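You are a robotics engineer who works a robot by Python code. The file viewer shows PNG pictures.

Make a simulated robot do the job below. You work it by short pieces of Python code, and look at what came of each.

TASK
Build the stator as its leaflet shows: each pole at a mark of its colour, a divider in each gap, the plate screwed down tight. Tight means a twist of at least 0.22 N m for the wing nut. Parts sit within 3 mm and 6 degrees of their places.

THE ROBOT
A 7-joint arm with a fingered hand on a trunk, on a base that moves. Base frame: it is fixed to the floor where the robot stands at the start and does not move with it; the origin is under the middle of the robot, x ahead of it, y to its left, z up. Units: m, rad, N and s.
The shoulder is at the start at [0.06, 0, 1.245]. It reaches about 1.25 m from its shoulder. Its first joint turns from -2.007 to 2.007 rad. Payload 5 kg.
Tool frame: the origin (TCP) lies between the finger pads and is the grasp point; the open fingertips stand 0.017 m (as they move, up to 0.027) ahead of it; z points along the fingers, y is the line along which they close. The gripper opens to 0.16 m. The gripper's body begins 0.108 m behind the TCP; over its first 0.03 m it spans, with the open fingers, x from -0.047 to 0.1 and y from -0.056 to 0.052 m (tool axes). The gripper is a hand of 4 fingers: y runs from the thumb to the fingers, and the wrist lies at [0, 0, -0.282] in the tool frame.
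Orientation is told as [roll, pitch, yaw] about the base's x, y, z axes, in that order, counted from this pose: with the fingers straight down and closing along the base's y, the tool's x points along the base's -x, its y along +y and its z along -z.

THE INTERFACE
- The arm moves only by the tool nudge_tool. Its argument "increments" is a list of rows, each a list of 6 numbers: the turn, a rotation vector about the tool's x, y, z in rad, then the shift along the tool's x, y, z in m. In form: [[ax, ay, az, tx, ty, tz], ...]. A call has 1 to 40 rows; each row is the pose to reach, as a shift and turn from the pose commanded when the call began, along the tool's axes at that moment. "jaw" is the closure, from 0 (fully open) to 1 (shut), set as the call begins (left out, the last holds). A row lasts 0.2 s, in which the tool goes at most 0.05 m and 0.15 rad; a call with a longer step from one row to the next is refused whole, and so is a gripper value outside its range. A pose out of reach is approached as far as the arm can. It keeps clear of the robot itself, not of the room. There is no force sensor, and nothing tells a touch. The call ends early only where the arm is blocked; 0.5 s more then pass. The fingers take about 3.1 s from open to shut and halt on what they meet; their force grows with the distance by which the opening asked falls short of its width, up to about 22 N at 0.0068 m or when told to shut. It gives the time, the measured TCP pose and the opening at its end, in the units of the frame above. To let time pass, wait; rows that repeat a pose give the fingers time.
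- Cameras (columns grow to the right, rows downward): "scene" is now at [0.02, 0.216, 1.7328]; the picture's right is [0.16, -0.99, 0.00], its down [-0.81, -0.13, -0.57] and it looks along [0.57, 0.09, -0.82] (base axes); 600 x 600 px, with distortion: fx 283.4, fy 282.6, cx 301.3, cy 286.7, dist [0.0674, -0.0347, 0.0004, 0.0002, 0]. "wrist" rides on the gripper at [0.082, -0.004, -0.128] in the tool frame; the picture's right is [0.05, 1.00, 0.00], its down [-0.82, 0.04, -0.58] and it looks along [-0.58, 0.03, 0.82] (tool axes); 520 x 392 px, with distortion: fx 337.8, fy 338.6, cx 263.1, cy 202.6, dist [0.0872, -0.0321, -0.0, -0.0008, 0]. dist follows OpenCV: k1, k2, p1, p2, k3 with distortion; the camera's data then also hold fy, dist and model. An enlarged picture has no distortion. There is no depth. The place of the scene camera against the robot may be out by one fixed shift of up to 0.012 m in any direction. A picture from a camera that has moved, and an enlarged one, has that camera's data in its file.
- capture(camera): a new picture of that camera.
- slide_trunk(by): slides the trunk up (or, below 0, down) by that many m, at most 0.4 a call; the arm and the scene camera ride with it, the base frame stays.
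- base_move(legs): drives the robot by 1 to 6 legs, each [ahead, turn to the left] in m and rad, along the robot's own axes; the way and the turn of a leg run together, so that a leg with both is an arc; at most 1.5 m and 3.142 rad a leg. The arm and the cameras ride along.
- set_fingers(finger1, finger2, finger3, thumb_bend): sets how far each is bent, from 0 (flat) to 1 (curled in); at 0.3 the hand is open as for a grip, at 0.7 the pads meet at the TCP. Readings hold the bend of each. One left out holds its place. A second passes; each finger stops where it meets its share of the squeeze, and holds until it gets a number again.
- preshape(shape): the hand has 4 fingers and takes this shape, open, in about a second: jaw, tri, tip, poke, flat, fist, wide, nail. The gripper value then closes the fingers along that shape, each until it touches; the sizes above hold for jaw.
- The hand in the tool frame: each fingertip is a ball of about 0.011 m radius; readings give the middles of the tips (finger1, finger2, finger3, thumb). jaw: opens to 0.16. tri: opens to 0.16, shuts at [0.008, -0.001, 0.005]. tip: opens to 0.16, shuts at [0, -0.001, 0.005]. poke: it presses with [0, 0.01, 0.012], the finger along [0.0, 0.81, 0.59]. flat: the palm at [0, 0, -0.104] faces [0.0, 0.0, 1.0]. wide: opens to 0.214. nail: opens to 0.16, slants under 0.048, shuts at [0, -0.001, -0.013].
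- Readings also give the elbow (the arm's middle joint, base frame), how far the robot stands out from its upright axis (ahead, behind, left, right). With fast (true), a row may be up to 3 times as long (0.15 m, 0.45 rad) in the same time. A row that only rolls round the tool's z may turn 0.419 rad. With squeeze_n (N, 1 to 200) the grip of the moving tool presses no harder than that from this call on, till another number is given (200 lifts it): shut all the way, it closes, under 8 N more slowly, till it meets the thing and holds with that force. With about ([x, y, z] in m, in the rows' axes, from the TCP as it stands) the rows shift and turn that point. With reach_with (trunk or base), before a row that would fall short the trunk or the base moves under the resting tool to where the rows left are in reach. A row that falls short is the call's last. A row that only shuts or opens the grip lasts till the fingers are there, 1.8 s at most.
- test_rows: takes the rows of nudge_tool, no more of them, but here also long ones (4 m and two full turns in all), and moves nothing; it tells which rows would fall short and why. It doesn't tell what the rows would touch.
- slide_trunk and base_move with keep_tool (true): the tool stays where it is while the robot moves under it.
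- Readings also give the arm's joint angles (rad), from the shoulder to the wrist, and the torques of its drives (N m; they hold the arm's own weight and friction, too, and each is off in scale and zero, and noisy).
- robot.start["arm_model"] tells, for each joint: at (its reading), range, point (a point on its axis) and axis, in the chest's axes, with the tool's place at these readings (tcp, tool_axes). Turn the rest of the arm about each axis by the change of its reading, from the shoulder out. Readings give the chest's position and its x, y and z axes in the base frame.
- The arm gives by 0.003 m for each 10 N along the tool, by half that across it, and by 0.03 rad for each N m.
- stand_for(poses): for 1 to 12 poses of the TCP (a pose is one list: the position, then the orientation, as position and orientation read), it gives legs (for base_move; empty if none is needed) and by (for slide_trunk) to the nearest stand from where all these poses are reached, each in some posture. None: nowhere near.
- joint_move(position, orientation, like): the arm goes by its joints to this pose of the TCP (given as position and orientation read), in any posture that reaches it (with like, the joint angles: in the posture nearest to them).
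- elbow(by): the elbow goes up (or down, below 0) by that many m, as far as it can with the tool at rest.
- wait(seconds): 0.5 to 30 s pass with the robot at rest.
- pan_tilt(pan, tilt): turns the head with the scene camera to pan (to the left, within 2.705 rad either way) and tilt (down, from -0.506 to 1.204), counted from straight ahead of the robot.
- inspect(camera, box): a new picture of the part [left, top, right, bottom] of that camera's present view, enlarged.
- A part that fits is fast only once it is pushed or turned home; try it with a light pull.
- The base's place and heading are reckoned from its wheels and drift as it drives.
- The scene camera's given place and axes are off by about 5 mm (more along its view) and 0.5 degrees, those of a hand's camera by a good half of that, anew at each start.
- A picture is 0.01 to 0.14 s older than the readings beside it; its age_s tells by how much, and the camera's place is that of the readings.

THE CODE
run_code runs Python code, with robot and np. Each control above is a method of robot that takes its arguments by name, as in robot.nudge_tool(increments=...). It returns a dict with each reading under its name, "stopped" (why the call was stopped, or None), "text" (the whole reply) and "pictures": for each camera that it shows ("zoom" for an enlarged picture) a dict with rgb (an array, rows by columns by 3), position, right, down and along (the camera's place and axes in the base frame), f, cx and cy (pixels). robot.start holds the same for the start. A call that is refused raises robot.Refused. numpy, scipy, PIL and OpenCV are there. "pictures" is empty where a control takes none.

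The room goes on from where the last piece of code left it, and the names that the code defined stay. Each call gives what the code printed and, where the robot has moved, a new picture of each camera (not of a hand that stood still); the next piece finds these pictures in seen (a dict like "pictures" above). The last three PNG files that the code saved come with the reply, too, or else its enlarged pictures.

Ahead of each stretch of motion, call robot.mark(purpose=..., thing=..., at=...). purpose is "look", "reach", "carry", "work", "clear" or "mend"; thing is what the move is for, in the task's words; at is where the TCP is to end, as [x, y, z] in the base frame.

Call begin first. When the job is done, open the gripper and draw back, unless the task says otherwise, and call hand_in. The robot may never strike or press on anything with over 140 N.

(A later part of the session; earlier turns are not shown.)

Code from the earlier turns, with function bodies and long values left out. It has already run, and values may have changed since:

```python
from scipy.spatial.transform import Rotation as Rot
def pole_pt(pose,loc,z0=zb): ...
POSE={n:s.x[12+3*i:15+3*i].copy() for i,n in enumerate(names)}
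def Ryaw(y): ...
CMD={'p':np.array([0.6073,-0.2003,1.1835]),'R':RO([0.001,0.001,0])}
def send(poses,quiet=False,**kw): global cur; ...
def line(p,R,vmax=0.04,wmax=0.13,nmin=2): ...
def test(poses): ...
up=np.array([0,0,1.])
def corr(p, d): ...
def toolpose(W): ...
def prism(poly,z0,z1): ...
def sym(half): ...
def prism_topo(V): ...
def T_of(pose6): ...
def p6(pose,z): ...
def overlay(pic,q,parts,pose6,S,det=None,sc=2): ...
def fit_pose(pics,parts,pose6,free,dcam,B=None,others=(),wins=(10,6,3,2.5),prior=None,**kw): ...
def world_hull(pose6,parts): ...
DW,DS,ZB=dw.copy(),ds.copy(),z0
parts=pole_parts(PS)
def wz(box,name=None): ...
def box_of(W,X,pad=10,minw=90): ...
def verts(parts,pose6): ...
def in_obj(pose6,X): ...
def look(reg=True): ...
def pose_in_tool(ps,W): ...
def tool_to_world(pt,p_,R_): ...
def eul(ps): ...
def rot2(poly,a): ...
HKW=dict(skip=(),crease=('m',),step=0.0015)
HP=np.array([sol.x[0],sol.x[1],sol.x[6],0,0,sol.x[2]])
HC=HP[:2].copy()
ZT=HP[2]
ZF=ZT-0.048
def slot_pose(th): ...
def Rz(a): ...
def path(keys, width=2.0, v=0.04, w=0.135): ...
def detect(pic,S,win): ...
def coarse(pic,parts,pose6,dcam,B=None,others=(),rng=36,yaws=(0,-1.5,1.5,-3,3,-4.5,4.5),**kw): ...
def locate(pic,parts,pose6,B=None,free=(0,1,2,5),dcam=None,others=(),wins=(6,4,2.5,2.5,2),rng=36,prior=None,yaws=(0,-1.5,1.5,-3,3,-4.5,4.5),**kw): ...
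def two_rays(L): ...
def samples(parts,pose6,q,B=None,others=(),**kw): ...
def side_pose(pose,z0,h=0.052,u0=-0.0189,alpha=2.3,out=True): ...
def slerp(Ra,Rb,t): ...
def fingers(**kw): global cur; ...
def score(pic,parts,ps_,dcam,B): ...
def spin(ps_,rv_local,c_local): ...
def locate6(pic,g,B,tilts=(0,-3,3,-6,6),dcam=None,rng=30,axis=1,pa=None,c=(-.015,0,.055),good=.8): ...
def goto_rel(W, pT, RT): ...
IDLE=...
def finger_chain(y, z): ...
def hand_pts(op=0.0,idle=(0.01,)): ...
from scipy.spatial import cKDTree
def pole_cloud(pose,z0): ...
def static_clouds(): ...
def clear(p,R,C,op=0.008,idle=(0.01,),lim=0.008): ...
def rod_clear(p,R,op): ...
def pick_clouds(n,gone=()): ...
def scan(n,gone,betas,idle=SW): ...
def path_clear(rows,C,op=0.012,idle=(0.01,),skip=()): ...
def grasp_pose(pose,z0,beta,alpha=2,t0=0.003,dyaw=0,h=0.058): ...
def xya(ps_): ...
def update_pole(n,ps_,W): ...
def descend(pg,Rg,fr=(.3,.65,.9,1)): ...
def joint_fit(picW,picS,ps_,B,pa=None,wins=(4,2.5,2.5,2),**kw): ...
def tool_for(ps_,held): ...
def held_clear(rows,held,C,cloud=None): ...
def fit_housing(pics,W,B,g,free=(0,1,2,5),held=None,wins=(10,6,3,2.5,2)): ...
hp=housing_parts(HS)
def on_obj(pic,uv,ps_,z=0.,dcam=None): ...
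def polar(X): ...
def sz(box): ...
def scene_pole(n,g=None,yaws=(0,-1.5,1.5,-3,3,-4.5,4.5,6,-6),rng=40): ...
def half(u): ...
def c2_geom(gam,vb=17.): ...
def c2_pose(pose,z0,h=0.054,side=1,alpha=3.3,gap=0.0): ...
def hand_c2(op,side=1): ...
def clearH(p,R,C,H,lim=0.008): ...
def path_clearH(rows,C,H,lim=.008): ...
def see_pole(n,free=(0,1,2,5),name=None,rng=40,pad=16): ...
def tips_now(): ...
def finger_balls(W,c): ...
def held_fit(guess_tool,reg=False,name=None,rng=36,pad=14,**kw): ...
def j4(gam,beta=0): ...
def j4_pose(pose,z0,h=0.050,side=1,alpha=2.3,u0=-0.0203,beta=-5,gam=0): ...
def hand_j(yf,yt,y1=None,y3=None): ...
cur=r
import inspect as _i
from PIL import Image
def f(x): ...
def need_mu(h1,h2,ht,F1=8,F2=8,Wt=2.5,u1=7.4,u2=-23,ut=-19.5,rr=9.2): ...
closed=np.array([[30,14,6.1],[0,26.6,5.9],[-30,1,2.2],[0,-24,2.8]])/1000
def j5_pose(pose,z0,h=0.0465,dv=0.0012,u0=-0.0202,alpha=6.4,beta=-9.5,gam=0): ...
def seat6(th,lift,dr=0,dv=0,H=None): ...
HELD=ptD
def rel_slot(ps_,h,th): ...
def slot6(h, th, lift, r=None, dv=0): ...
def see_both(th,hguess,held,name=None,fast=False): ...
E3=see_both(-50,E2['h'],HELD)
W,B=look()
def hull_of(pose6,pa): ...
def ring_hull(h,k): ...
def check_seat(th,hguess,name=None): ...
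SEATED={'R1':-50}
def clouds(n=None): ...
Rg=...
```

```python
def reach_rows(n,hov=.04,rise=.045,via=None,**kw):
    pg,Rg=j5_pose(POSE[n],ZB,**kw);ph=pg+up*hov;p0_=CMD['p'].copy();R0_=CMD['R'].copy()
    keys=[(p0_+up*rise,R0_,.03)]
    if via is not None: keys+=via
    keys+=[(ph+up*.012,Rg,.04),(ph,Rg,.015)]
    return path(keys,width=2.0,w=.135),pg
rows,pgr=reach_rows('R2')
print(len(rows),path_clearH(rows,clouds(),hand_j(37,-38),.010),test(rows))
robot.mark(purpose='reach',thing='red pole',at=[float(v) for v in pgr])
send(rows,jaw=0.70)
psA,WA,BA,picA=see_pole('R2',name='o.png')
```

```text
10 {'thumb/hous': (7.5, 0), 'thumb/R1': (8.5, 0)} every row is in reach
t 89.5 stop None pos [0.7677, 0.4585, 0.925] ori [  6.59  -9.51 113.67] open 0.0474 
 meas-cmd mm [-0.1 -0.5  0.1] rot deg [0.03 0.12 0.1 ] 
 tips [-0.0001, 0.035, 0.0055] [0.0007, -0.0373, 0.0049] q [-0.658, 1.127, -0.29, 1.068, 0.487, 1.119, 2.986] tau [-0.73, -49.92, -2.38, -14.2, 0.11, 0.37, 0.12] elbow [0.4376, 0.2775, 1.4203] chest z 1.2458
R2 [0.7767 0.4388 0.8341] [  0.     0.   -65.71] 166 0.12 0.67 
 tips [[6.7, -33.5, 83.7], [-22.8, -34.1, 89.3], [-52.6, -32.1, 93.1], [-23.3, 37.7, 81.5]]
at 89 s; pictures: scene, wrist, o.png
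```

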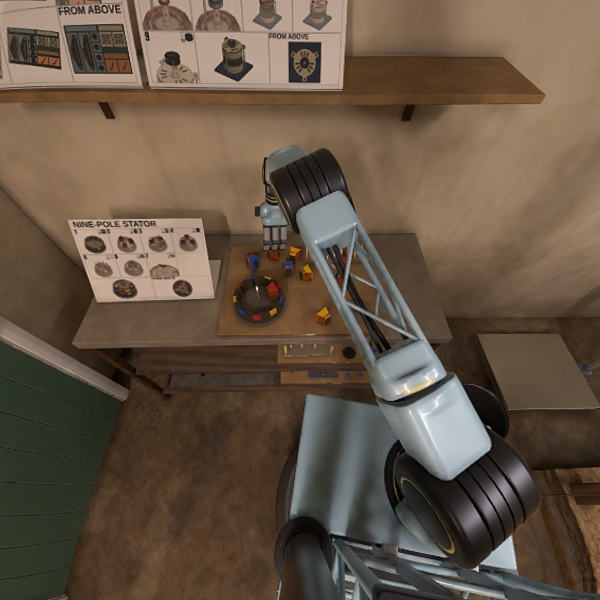

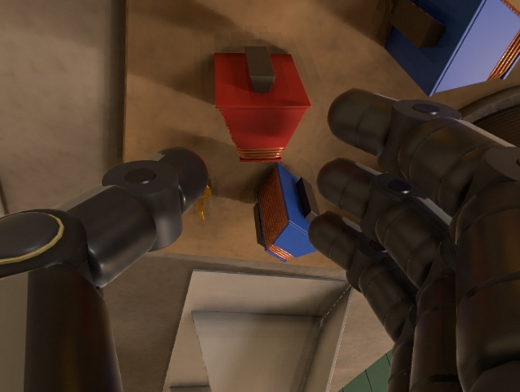

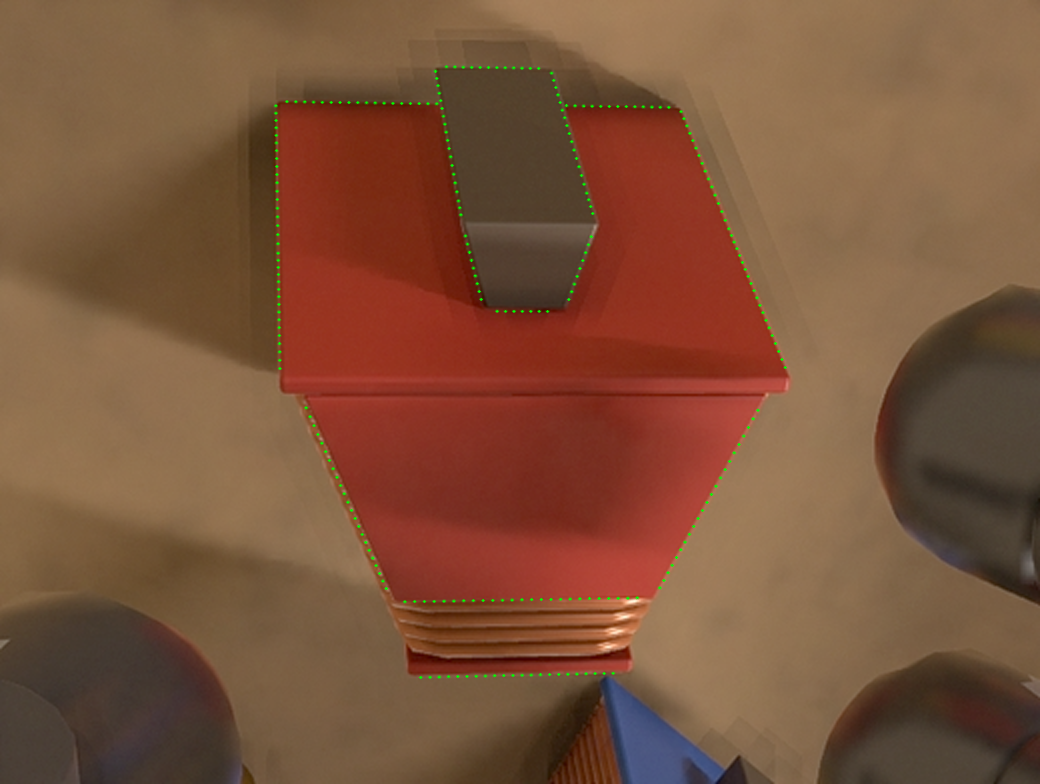

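```python
def go_grip(n,psA,WA,**kw):
    update_pole(n,psA,WA);pT,RT=j5_pose(xya(psA),psA[2],**kw);pg,Rg=goto_rel(WA,pT,RT)
    send(descend(pg,Rg));ps_,W,B,pic=see_pole(n,name='o.png');pt=pose_in_tool(ps_,W);c=in_obj(pt,closed)*1000
    print('closed',np.round(c,1).tolist());ok=7.3<c[0,0]<11.5 and 40<c[0,2]<44.3 and abs(c[1,1]+c[3,1]+3)<5
    return pt,ok
def close_lift(pt,n0=7,lift=(.003,.007,.010),thing='pole',at=None):
    pg=CMD['p'].copy();Rg=CMD['R'].copy()
    send([(pg,Rg)]*n0,jaw=1.0,quiet=True);print(cur['time_s'],cur['fingertips'])
    robot.mark(purpose='carry',thing=thing,at=[float(v) for v in (pg+up*.01 if at is None else at)])
    send([(pg+up*d,Rg) for d in lift],quiet=True);print(cur['time_s'],cur['fingertips'])
    return held_fit(spin(pt,np.radians([0,0,3.7]),(-.01,0,.045)),name='o2.png',good=.64,tilts=(0,-2,2,-5,5))
ptA,ok=go_grip('R2',psA,WA)
if ok: ptC,psC,WC,BC,picC=close_lift(ptA,n0=6,thing='red pole',at=tool_for(seat6(70,.017),HELD)[0])
```

```text
t 90.5 stop None pos [0.7685, 0.4559, 0.8872] ori [  6.19  -9.63 113.04] open 0.0474 
 meas-cmd mm [-0.1 -0.3  1.2] rot deg [ 0.08  0.   -0.09] 
 tips [-0.0001, 0.035, 0.0055] [0.0007, -0.0373, 0.0049] q [-0.649, 1.171, -0.281, 1.068, 0.504, 1.07, 2.976] tau [-0.18, -49.36, -3.23, -12.9, 0.3, 0.3, 0.17] elbow [0.4484, 0.2763, 1.4002] chest z 1.2458
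R2 [0.7766 0.4382 0.8333] [  0.     0.   -65.29] 191 0.14 0.73 
 tips [[8.9, -34.0, 45.8], [-20.6, -34.1, 51.5], [-50.3, -31.7, 55.5], [-19.9, 37.8, 44.3]]
closed [[9.1, -14.1, 43.6], [-20.6, -25.8, 50.2], [-49.3, 0.8, 56.1], [-19.7, 24.8, 47.8]]
93.1 [[0.0299, 0.0167, 0.0056], [0.0003, 0.0277, 0.006], [-0.0297, 0.0044, 0.0034], [0.0003, -0.0229, 0.0026]]
94.2 [[0.0299, 0.0167, 0.0056], [0.0003, 0.029, 0.0071], [-0.0303, -0.0022, 0.0023], [-0.0004, -0.0224, 0.0032]]
pole [0.776  0.4391 0.8428] [  2.17   1.57 -61.09] 116 0.24 0.63 tips [[6.8, -16.1, 44.6], [-24.0, -25.2, 49.0], [-50.2, 9.3, 53.3], [-19.0, 26.0, 45.5]]
at 94 s; pictures: scene, wrist, o.png, o2.png
```

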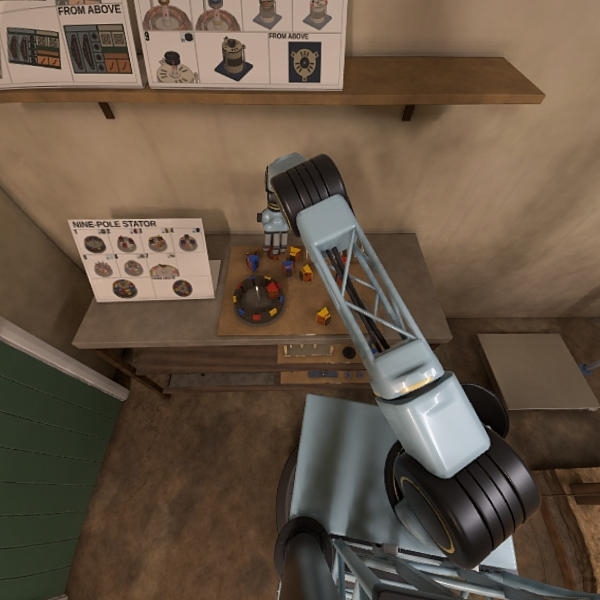

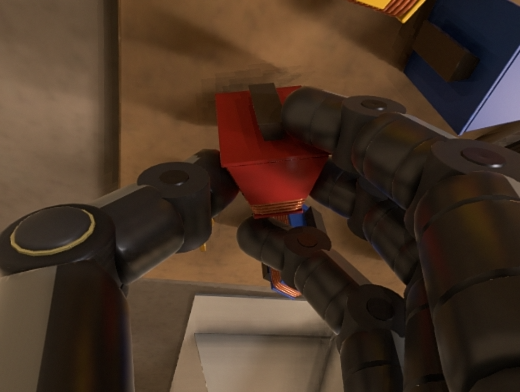

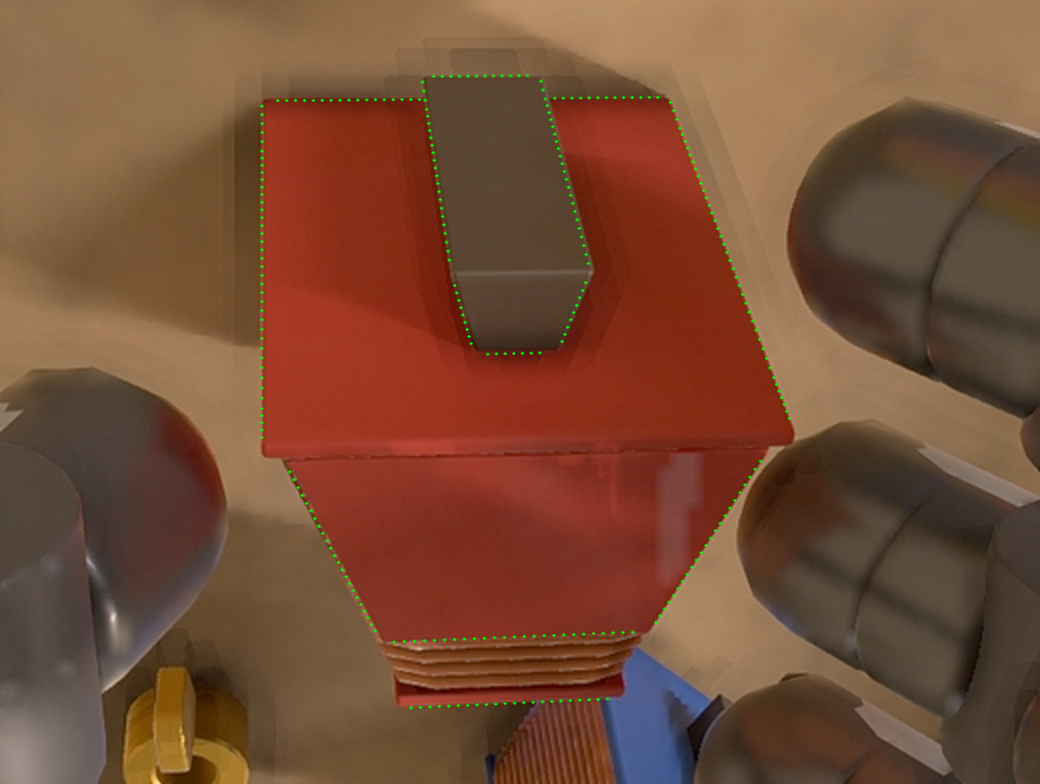

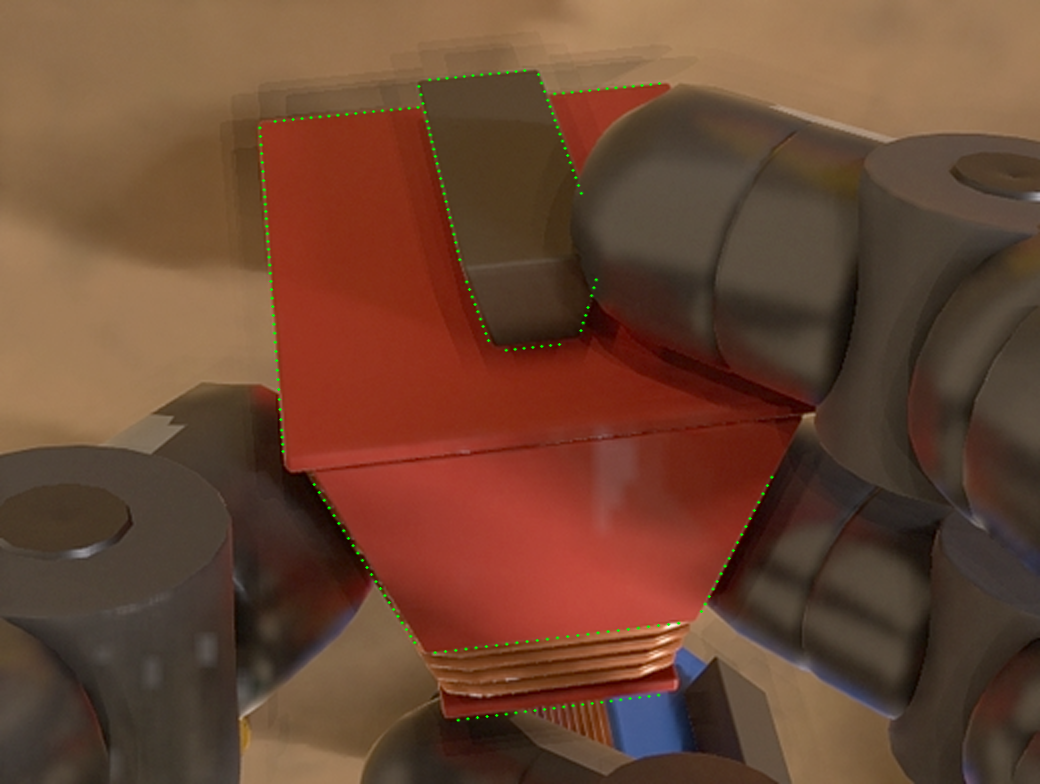

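```python
HELD=ptC
HP[:2]=[.5425,.4570];HC=HP[:2].copy() if len(HC)==2 else HC
def carry_rows(th,held,hz=.012,top=ZB+.080,dr=0.,via=None,v=.04,w=.135,f0=.06):
    pg,Rg=tool_for(seat6(th,.048+hz,dr=dr),held);p0_=CMD['p'].copy();R0_=CMD['R'].copy()
    zt=max(pg[2]+(top-(ZT+hz)),pg[2]+.004);u_=np.array([np.cos(np.radians(th)),np.sin(np.radians(th)),0])
    keys=[(np.r_[p0_[:2]+(pg-p0_)[:2]*f0,zt],R0_,.024)]
    if via is not None: keys+=[(np.r_[a[0],a[1],zt+(a[3] if len(a)>3 else 0)],Rz(np.radians(a[2]-th))@Rg,v) for a in via]
    keys+=[(np.r_[pg[:2]+u_[:2]*.012,zt],Rg,v),(pg,Rg,.014)]
    return path(keys,width=2.0,w=w)
rows=carry_rows(70,HELD,f0=0.0)
C=clouds('R2');print(len(rows),held_clear(rows,HELD,C),path_clearH(rows,C,hand_j(28,-23,15,-2),.02),test(rows))
```

```text
23 {} {'f3/rod': (5.4, 22)} every row is in reach
at 94 s; pictures: scene, wrist
```

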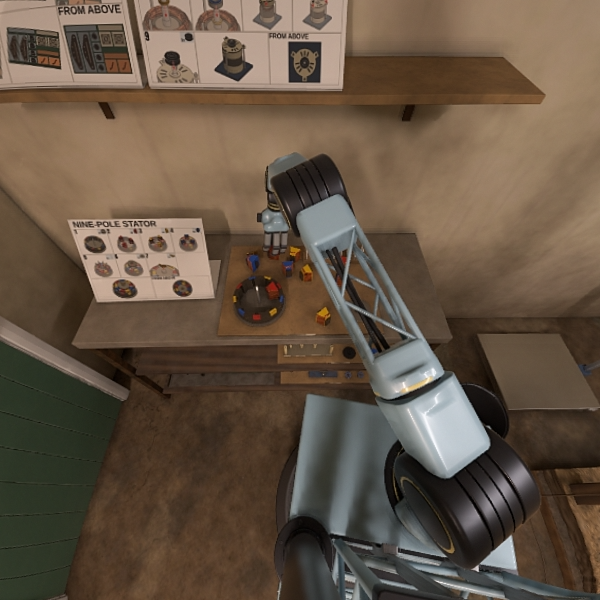

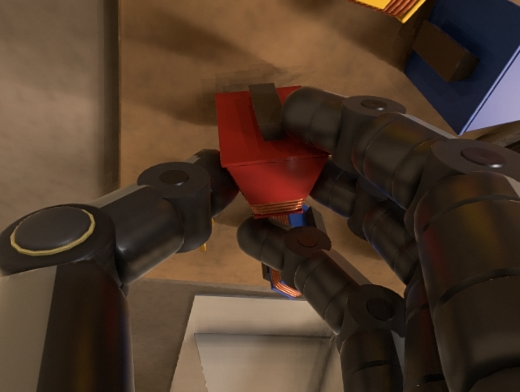

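```python
def see_both(th,hguess,held,name='o.png',refit=True):
    W,B=look();g=tool_to_world(held,*toolpose(W));k=round((th-np.degrees(HP[5]))/40);Rh,t=T_of(hguess)
    sh=lambda h:sum([world_hull(slot6(h,a,0),parts) for a in SEATED.values()],[])
    mk=lambda ks:np.vstack([hp['m%d'%(j%9)] for j in ks])@Rh.T+t
    oth=world_hull(g,parts)+sh(hguess)
    zA=wz(box_of(W,mk([k-1,k,k+1]),pad=14));zB=wz(box_of(W,np.vstack([mk([k]),verts({'t':parts['tongue']},g)[:4]]),pad=10));zC=wz(box_of(W,mk([k+1,k+2,k+3]),pad=10))
    g0=coarse(zA,hp,hguess,DW,B,oth,rng=30,yaws=(0,-1,1),**HKW)
    h,i1=fit_pose([zA,zB,zC],hp,g0,[0,1,2,5],DW,B,world_hull(g,parts)+sh(g0),wins=(8,5,3,2.5,2),**HKW)
    pic=wz(box_of(W,verts(parts,g),pad=14));ring=ring_hull(h,k)
    best=None
    for tl in (0,-1.5,1.5):
        p_,inf=locate(pic,parts,spin(g,np.radians([0,tl,0]),(-.015,0,.055)),B,free=(0,1,2,3,4,5),others=ring,rng=16,yaws=(0,-1.5,1.5))
        if best is None or inf['n']*inf['inl']>best[1]['n']*best[1]['inl']+3: best=(p_,inf)
    ps_,info=best;pt=pose_in_tool(ps_,W);a,b=rel_slot(ps_,h,th);a0,b0=rel_slot(g,h,th)
    print('pole n/med/inl',info['n'],info['med'],info['inl'],'tips',np.round(in_obj(pt,tips_now())*1000,1).tolist())
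    print('housing',h[:3],round(eul(h)[2],2),i1['n'],i1['med'],'\n fit : tongue tip (r,v,z)',a[0],'face bottom',a[1],'rot',b,'\n held: tongue tip (r,v,z)',a0[0],'face bottom',a0[1],'rot',b0)
    q=corr(zB,DW);i1_=overlay(zB,q,hp,h,samples(hp,h,q,B,world_hull(ps_,parts),**HKW))
    q=corr(pic,DW);i2_=overlay(pic,q,parts,ps_,samples(parts,ps_,q,B,ring));Image.fromarray(np.hstack([i1_,i2_])).resize((1664,627),Image.LANCZOS).save(name)
    return dict(W=W,B=B,pt=pt,ps=ps_,h=h,rel=a,rot=b,zB=zB,pic=pic,rel0=a0)
send(rows);print(cur['fingertips'])
E1=see_both(70,HP,HELD)
```

```text
t 99.4 stop None pos [0.5545, 0.5058, 0.9562] ori [   8.25   -7.68 -116.08] open 0.017 
 meas-cmd mm [-0.5  1.5  0.9] rot deg [ 0.05 -0.01 -0.16] 
 tips [0.0003, 0.029, 0.0071] [0.0001, -0.0219, 0.0039] q [-0.869, 0.826, -0.007, 1.602, -0.232, 0.82, 1.477] tau [-0.23, -44.06, -0.5, -13.95, -0.41, 0.53, 0.19] elbow [0.3175, 0.3023, 1.5518] chest z 1.2463
[[0.03, 0.0151, 0.0058], [0.0003, 0.029, 0.0071], [-0.0303, -0.0022, 0.0023], [0.0001, -0.0219, 0.0039]]
pole n/med/inl 122 0.13 1.0 tips [[6.4, -14.6, 44.3], [-24.6, -25.2, 49.0], [-50.6, 9.4, 53.4], [-19.5, 25.4, 45.2]]
housing [0.5398 0.4576 0.8908] 30.04 244 0.15 
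 fit : tongue tip (r,v,z) [78.2  -1.94 22.88] face bottom [69.89 -2.1  11.29] rot [-0.53  0.06  0.4 ] 
 held: tongue tip (r,v,z) [77.86 -1.86 23.09] face bottom [69.57 -1.91 11.49] rot [-0.17 -0.05  0.11]
at 99 s; pictures: scene, wrist, o.png
```

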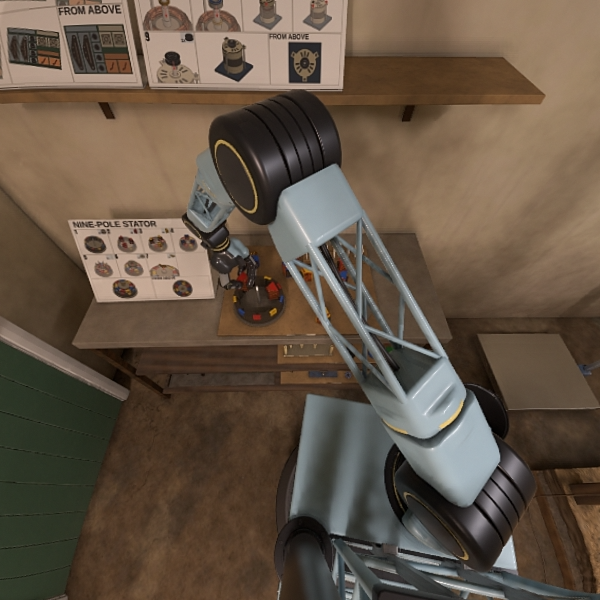

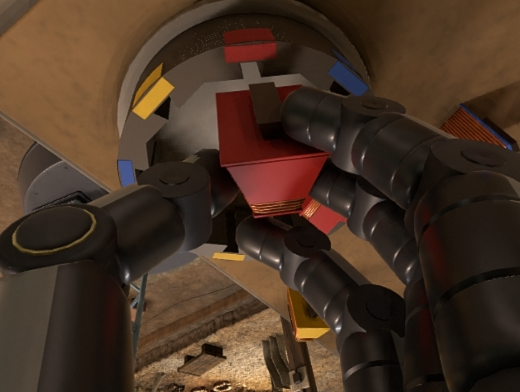

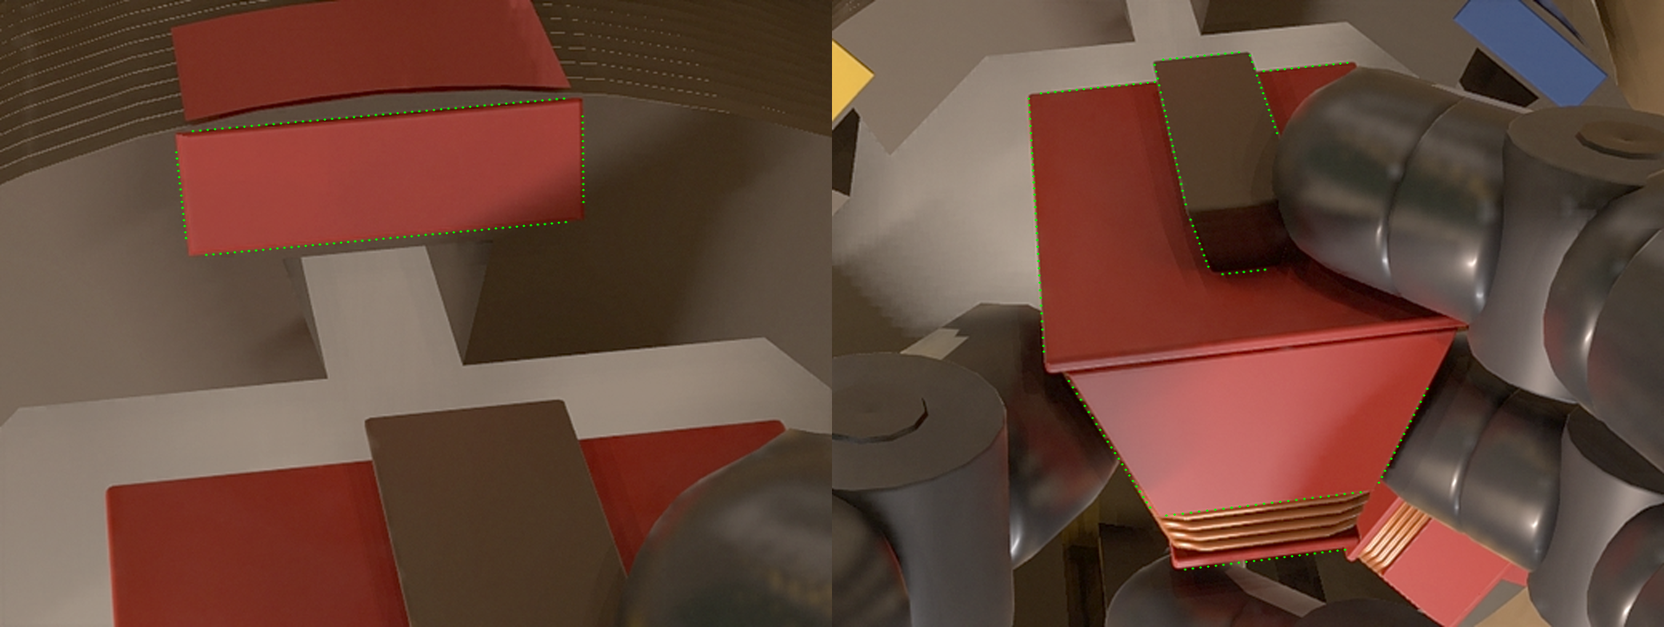

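```python
def to_mouth(E,th,held,z=.002,r=.0693,dv=0,rot=True):
    pT,RT=tool_for(slot6(E['h'],th,.048-.0116+z,r=r,dv=dv),held);pg,Rg=goto_rel(E['W'],pT,RT)
    if not rot or np.linalg.norm(Rot.from_matrix(Rg@CMD['R'].T).as_rotvec())<np.radians(.8):
        tip=np.array([.005,0,.0116]);a=T_of(slot6(E['h'],th,.048-.0116+z,r=r,dv=dv));b=T_of(tool_to_world(held,*toolpose(E['W'])))
        pg=CMD['p']+(a[0]@tip+a[1])-(b[0]@tip+b[1]);Rg=CMD['R'].copy()
    print('move mm',np.round((pg-CMD['p'])*1000,1));return pg,Rg
HELD=E1['pt']
send(descend(*to_mouth(E1,70,HELD)))
E2=see_both(70,E1['h'],HELD)
```

```text
move mm [ -2.    0.1 -20.9]
t 100.4 stop None pos [0.552, 0.5049, 0.9332] ori [   8.25   -7.68 -116.08] open 0.017 
 meas-cmd mm [-0.9  0.5 -1.2] rot deg [ 0.05 -0.01 -0.16] 
 tips [0.0003, 0.029, 0.0071] [0.0001, -0.0219, 0.0039] q [-0.876, 0.853, -0.012, 1.606, -0.232, 0.789, 1.485] tau [-0.69, -45.16, -0.48, -12.43, -0.34, 0.35, 0.11] elbow [0.3184, 0.3135, 1.5419] chest z 1.2463
pole n/med/inl 106 0.14 0.98 tips [[5.0, -14.8, 43.3], [-26.5, -24.3, 47.3], [-51.4, 11.2, 51.3], [-19.6, 26.1, 43.6]]
housing [0.5404 0.4572 0.8916] 29.9 226 0.18 
 fit : tongue tip (r,v,z) [76.96  0.41  2.59] face bottom [68.44 -0.02 -8.84] rot [-0.46  1.14  2.31] 
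 held: tongue tip (r,v,z) [76.55  0.12  1.56] face bottom [ 68.23  -0.04 -10.02] rot [-0.49  0.1   0.41]
at 100 s; pictures: scene, wrist, o.png
```

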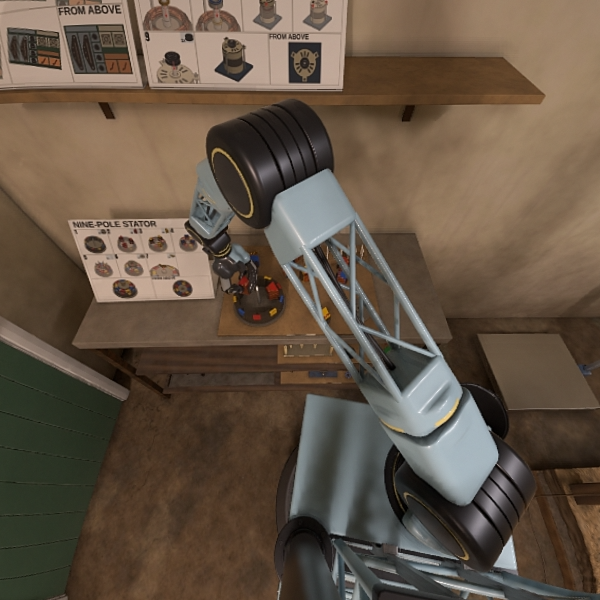

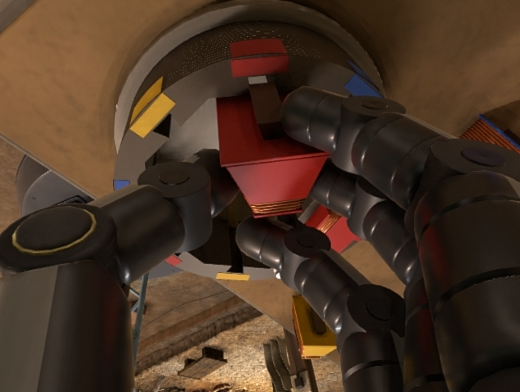

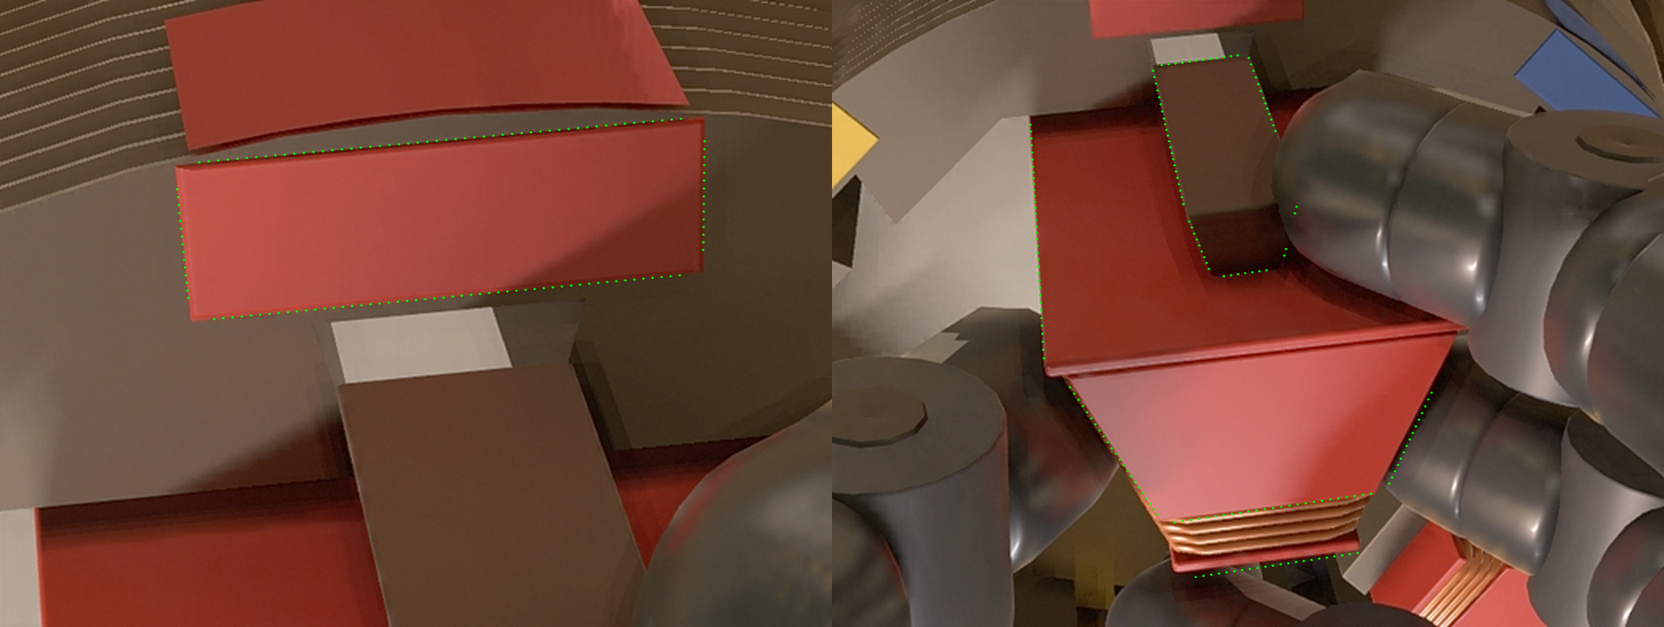

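```python
def enter(E,th,held,r=.0697,depth=.004,gain=1.1):
    pg,Rg=to_mouth(E,th,held,z=-depth,r=r,rot=False);d=pg-CMD['p'];d[:2]*=gain;p0_=CMD['p'].copy()
    rows=([(p0_+np.r_[d[:2],0],Rg)] if np.linalg.norm(d[:2])>.0006 else [])+[(p0_+np.r_[d[:2],d[2]*f_],Rg) for f_ in(.45,1)]
    send(rows)
enter(E2,70,HELD);print(cur['fingertips'])
E3=see_both(70,E2['h'],HELD)
```

```text
move mm [ 0.6  1.3 -5.6]
t 101.4 stop None pos [0.5532, 0.5069, 0.9289] ori [   8.25   -7.68 -116.08] open 0.017 
 meas-cmd mm [-0.4  1.1  0.1] rot deg [ 0.05 -0.01 -0.16] 
 tips [0.0003, 0.029, 0.0071] [0.0001, -0.0219, 0.0039] q [-0.876, 0.864, -0.012, 1.599, -0.232, 0.787, 1.487] tau [-0.14, -45.22, -0.11, -12.88, -0.53, 0.25, 0.08] elbow [0.3191, 0.3148, 1.5363] chest z 1.2463
[[0.03, 0.0151, 0.0058], [0.0003, 0.029, 0.0071], [-0.0303, -0.0022, 0.0023], [0.0001, -0.0219, 0.0039]]
pole n/med/inl 98 0.18 0.97 tips [[4.8, -14.8, 43.1], [-26.5, -24.3, 47.9], [-51.2, 11.3, 52.6], [-19.6, 26.1, 44.2]]
housing [0.5384 0.4583 0.8915] 30.04 196 0.11 
 fit : tongue tip (r,v,z) [80.33  0.12 -2.39] face bottom [ 72.08  -0.32 -14.03] rot [-0.44 -0.24  2.44] 
 held: tongue tip (r,v,z) [79.08 -0.12 -3.6 ] face bottom [ 70.77  -0.24 -15.18] rot [-0.35  0.08  0.37]
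at 101 s; pictures: scene, wrist, o.png
```

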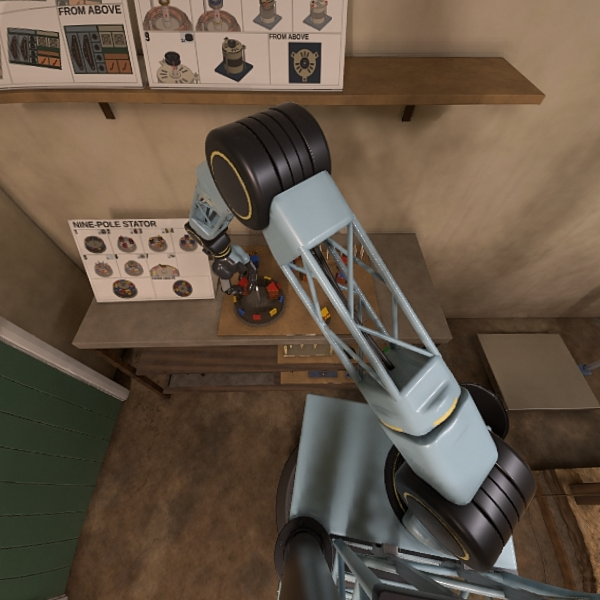

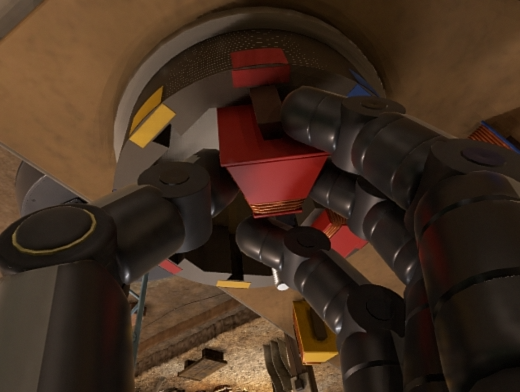

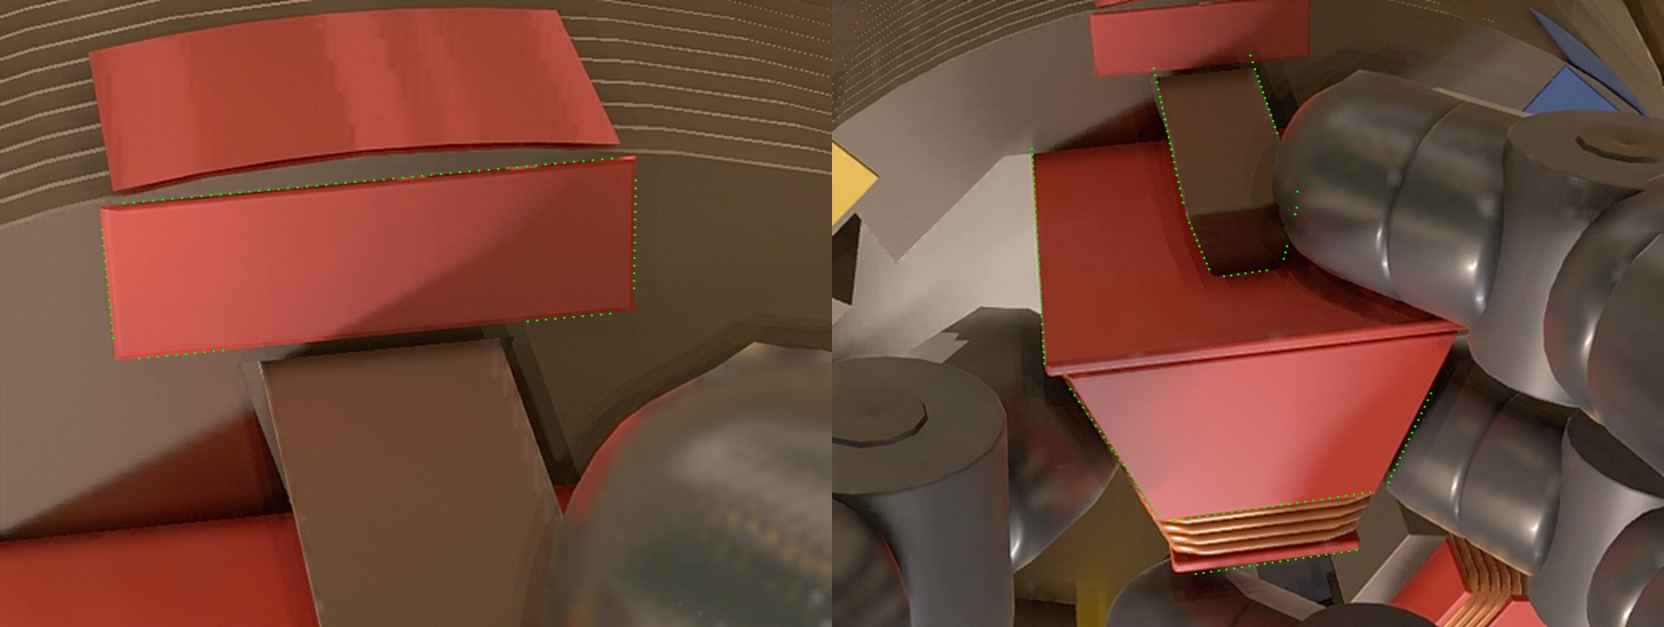

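```python
def slide_release(E,th,held,lim=None,jaw=.75,thing='pole',n=None):
    tp=in_obj(held,tips_now())*1000;zb=E['rel0'][1][2];want=-(tp[0,2]-11.8) if lim is None else lim
    d=(zb-want)/1000;p0_=CMD['p'].copy();Rg=CMD['R'].copy();u_=np.array([np.cos(np.radians(th)),np.sin(np.radians(th)),0])
    dr=np.clip((69.7-E['rel0'][1][0])/1000*.6,-.001,.001)*u_;print('down',round(d*1000,1),'to',round(want,1))
    send([(p0_+dr*min(1,2*f_)-up*d*f_,Rg) for f_ in(.35,.75,1)],quiet=True);print(cur['position'],cur['fingertips'],cur['stopped'])
    W,B=look();Image.fromarray(W['rgb']).save('w.png')
    robot.mark(purpose='clear',thing=thing,at=[float(v) for v in CMD['p']])
    send([(CMD['p'].copy(),Rg)],jaw=jaw,quiet=True);SEATED[n]=th
    return check_seat(th,E['h'])
hS,_,_=slide_release(E3,70,HELD,thing='red pole',n='R2')
```

```text
down 17.4 to -32.5
[0.5541, 0.5057, 0.9115] [[0.03, 0.0151, 0.0058], [0.0003, 0.029, 0.0071], [-0.0303, -0.0022, 0.0023], [0.0001, -0.0219, 0.0039]] None
seat: face bottom (r,v,z) [ 70.45  -0.1  -47.28] tongue top [78.75 -0.23  0.42] rot [ 0.    0.   -0.88] 87 0.08 | housing [0.5413 0.4578 0.8914] 30.2
at 104 s; pictures: scene, wrist, w.png, o.png
```

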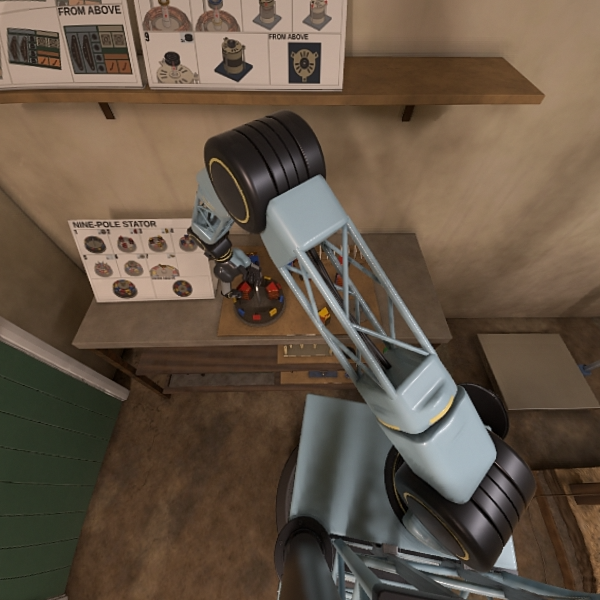

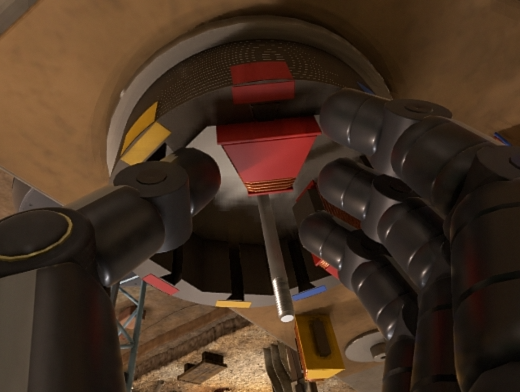

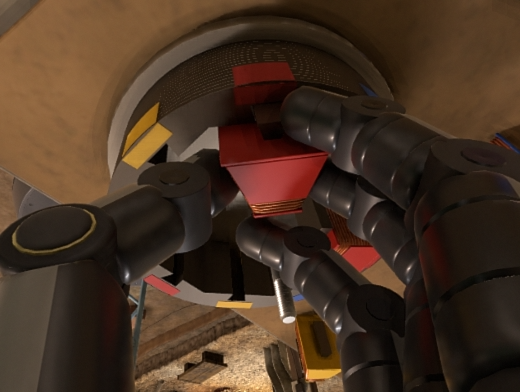

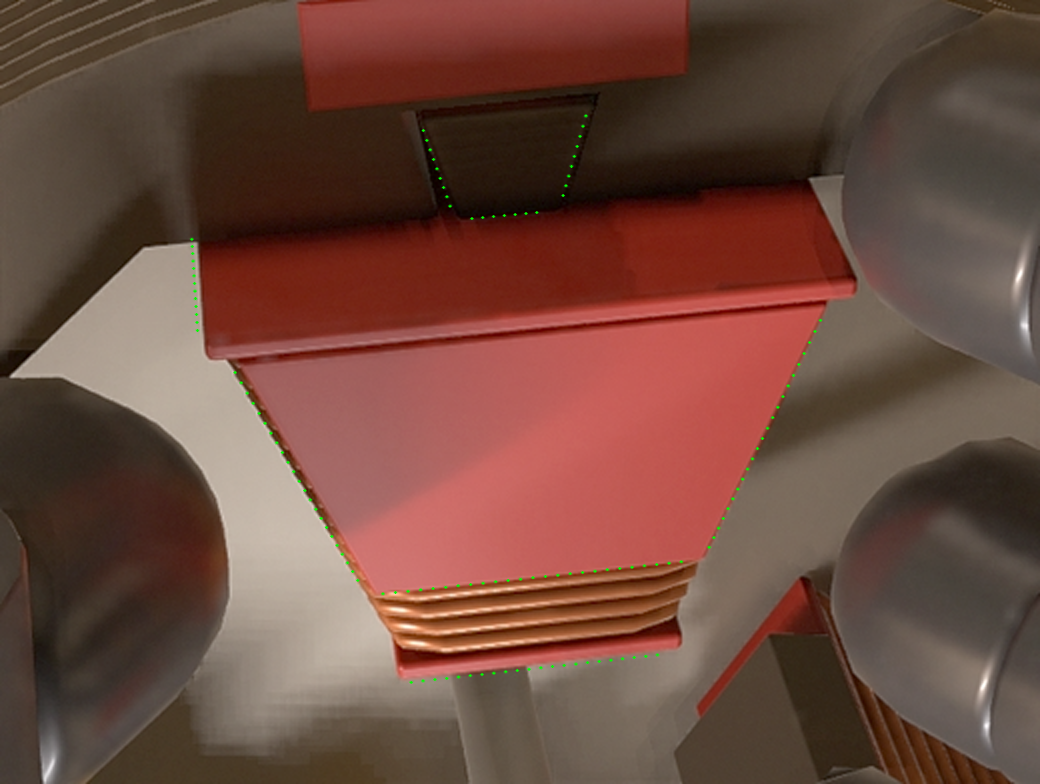

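```python
print(IDLE);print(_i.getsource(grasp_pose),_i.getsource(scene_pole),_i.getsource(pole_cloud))
zs=sz([310,235,380,305]);Image.fromarray(zs['rgb']).resize((1000,1000),Image.LANCZOS).save('s.png')
def rad_pose(pose,z0,h=.039,gam=0,beta=0,dv=0,alpha=1.2):
    c=pole_pt(pose,[-.0155,dv,h],z0)[0]
    R=Ryaw(pose[2]-np.pi/2+np.pi+np.radians(gam))@Rot.from_rotvec([np.radians(-alpha),0,0]).as_matrix()@Rot.from_rotvec([0,np.radians(beta),0]).as_matrix()
    return c-R@np.array([0,-0.001,0.0051]),R
C=clouds('R3')
for gam in(0,-4):
  for beta in (0,6):
    pg,Rg=rad_pose(POSE['R3'],ZB,gam=gam,beta=beta)
    print(gam,beta,np.round(in_obj(p6(POSE['R3'],ZB),np.array([[0,.032,.006],[0,-.034,.0045],[.03,.124,-.014],[.03,.097,.004]])@Rg.T+pg)*1000).tolist())
    print('  ',path_clearH([(pg+up*d,Rg) for d in(0,.01,.02,.04)],C,hand_pts(.032,idle=(.01,.15,.28)),.02))
```

```text
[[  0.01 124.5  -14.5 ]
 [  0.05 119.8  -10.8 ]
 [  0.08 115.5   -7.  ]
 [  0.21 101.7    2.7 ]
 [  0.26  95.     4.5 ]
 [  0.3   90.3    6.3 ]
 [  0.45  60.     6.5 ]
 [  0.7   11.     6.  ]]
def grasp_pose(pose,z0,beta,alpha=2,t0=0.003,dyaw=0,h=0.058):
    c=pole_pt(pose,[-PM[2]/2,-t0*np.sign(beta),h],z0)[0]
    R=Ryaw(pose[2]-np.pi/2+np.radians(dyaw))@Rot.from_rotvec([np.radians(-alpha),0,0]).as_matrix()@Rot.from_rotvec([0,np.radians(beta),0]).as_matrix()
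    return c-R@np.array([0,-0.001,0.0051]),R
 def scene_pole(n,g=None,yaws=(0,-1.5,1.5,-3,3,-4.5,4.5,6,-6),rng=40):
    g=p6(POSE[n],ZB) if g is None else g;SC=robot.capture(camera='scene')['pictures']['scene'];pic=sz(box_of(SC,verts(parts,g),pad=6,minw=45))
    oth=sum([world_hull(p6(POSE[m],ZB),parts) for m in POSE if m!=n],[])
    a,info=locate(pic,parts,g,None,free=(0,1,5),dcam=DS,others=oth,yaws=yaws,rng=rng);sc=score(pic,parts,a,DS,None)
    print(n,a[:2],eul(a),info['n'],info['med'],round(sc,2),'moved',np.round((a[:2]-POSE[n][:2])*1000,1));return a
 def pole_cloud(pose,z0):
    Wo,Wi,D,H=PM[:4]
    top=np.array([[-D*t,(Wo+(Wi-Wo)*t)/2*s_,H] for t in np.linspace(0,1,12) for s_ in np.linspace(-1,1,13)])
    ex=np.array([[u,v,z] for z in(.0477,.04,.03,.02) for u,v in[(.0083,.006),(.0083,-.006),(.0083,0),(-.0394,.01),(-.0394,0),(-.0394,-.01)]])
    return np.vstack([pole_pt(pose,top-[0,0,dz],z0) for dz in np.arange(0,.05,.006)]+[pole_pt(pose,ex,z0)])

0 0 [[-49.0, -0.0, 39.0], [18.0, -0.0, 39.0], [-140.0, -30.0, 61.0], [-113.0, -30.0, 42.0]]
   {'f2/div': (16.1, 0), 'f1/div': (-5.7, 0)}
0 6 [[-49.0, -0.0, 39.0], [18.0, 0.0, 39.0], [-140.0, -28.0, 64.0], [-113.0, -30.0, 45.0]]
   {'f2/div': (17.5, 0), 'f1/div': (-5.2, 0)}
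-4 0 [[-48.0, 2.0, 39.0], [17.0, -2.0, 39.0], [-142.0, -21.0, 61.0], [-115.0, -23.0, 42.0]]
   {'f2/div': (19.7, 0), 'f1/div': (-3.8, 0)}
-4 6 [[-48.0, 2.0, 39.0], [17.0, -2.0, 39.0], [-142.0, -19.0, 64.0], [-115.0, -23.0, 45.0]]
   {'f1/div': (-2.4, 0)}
at 104 s; pictures: s.png
```

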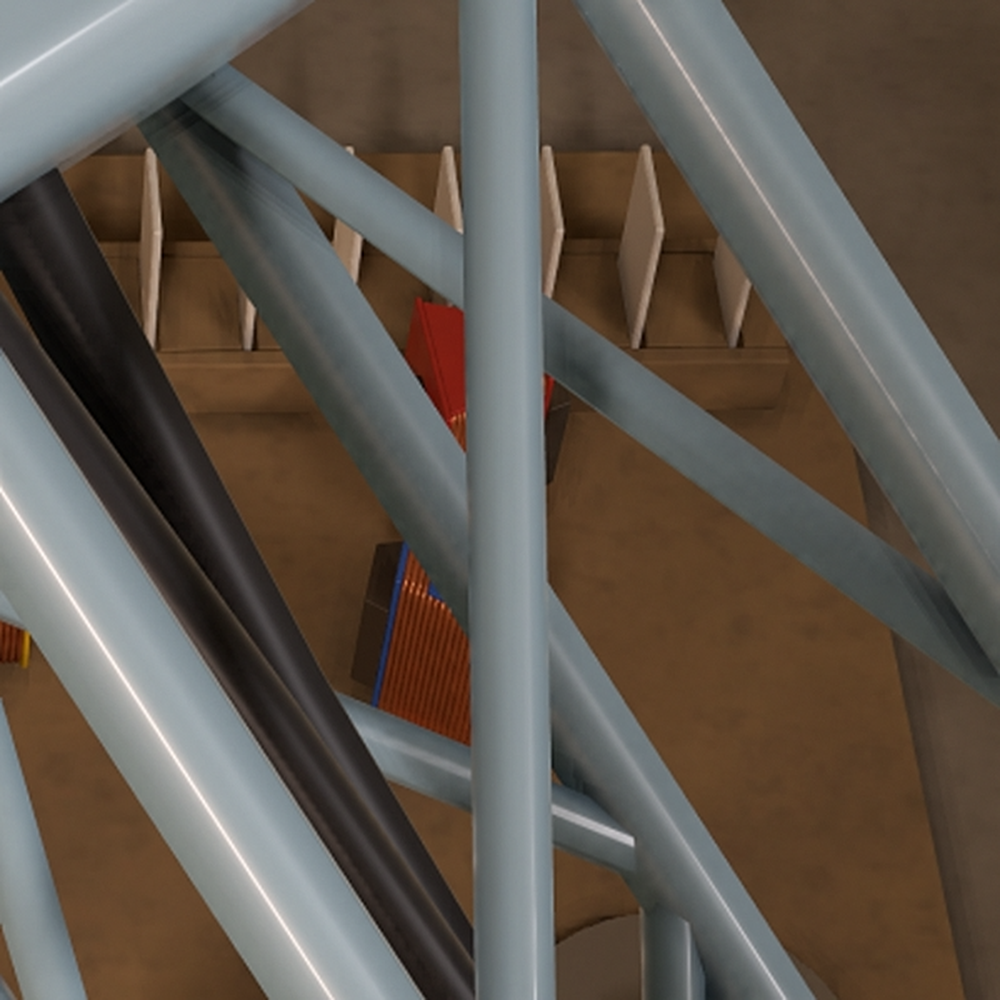

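```python
for gam in(0,-4,-7):
  for beta in (15,22,30):
    pg,Rg=rad_pose(POSE['R3'],ZB,gam=gam,beta=beta,h=.041)
    print(gam,beta,[ {k:v[0] for k,v in path_clearH([(pg+up*d,Rg) for d in(0,.01,.02,.04)],C,hand_pts(.032,idle=(b,)),.02).items()} for b in(.01,.15,.28)])
```

```text
0 15 [{'f2/div': 18.2}, {'f2/div': 18.2, 'f1/div': 9.4}, {'f2/div': 18.2, 'f1/div': -2.9}]
0 22 [{'f2/div': 18.1}, {'f2/div': 18.1, 'f1/div': 11.1}, {'f2/div': 18.1, 'f1/div': -1.3}]
0 30 [{'f2/div': 17.9}, {'f2/div': 17.9, 'f1/div': 13.2}, {'f2/div': 17.9, 'f1/div': -0.1}]
-4 15 [{}, {'f1/div': 12.8}, {'f1/div': 1.4}]
-4 22 [{}, {'f1/div': 15.0}, {'f1/div': 2.7}]
-4 30 [{}, {'f1/div': 17.5}, {'f1/div': 3.6}]
-7 15 [{}, {'f1/div': 16.0}, {'f1/div': 5.1}]
-7 22 [{}, {'f1/div': 18.5}, {'f1/div': 6.0}]
-7 30 [{}, {}, {'f1/div': 6.7}]
at 104 s; pictures: none, as the robot has not moved
```

```python
RP=dict(gam=-7,beta=15,h=.041)
C=clouds('R3');TC={n:cKDTree(c) for n,c in C.items()}
def minclear(p,R,H):
    m=1
    for k,(P,rad) in H.items():
        Q=P@R.T+p
        for n in TC: m=min(m,TC[n].query(Q)[0].min()-rad)
    return m
Hopen=hand_j(91,-93);Hidle=hand_pts(.013,idle=(.01,.28));Hj=hand_j(37,-38)
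out=[]
for x in np.arange(.58,.73,.015):
  for y in np.arange(.19,.32,.015):
    for th in (105,120,135,150):
        po=np.array([x,y,np.radians(th)]);a=rad_pose(po,ZB,**RP)
        m=min(minclear(*a,Hopen),minclear(*a,Hidle),minclear(*j5_pose(po,ZB),Hj))
        if m>.012: out.append((round(x,3),round(y,3),th,round(m*1000)))
print(out)
```

```text
[(np.float64(0.58), np.float64(0.19), 105, 19), (np.float64(0.58), np.float64(0.19), 120, 16), (np.float64(0.58), np.float64(0.205), 105, 20), (np.float64(0.58), np.float64(0.205), 120, 22), (np.float64(0.595), np.float64(0.22), 105, 15), (np.float64(0.595), np.float64(0.265), 105, 13)]
at 104 s; pictures: none, as the robot has not moved
```

```python
out=[]
for x in np.arange(.585,.63,.005):
  for y in np.arange(.22,.29,.01):
    for th in (90,97,105,112):
        po=np.array([x,y,np.radians(th)]);a=rad_pose(po,ZB,**RP)
        m=min(minclear(*a,Hopen),minclear(*a,Hidle),minclear(*j5_pose(po,ZB),Hj))
        out.append((round(m*1000),float(round(x,3)),float(round(y,3)),th))
print(sorted(out)[::-1][:12])
pg,Rg=rad_pose(POSE['R3'],ZB,**RP);p0_=CMD['p'].copy();R0_=CMD['R'].copy()
u70=np.array([np.cos(np.radians(70)),np.sin(np.radians(70)),0])
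p1=p0_+up*.055+u70*.006
print(path_clearH(line(p1,R0_),clouds(),hand_j(33,-34),.012),clearH(p1,R0_,clouds(),hand_j(124,-93),.02),clearH(p1,R0_,clouds(),hand_j(60,-60),.02))
```

```text
[(20, 0.595, 0.27, 97), (20, 0.595, 0.27, 90), (19, 0.59, 0.22, 112), (18, 0.6, 0.26, 97), (18, 0.6, 0.26, 90), (18, 0.59, 0.27, 90), (17, 0.605, 0.25, 90), (17, 0.585, 0.22, 112), (16, 0.595, 0.28, 90), (16, 0.59, 0.27, 105), (16, 0.59, 0.27, 97), (15, 0.6, 0.27, 97)]
{} {} {}
at 104 s; pictures: none, as the robot has not moved
```

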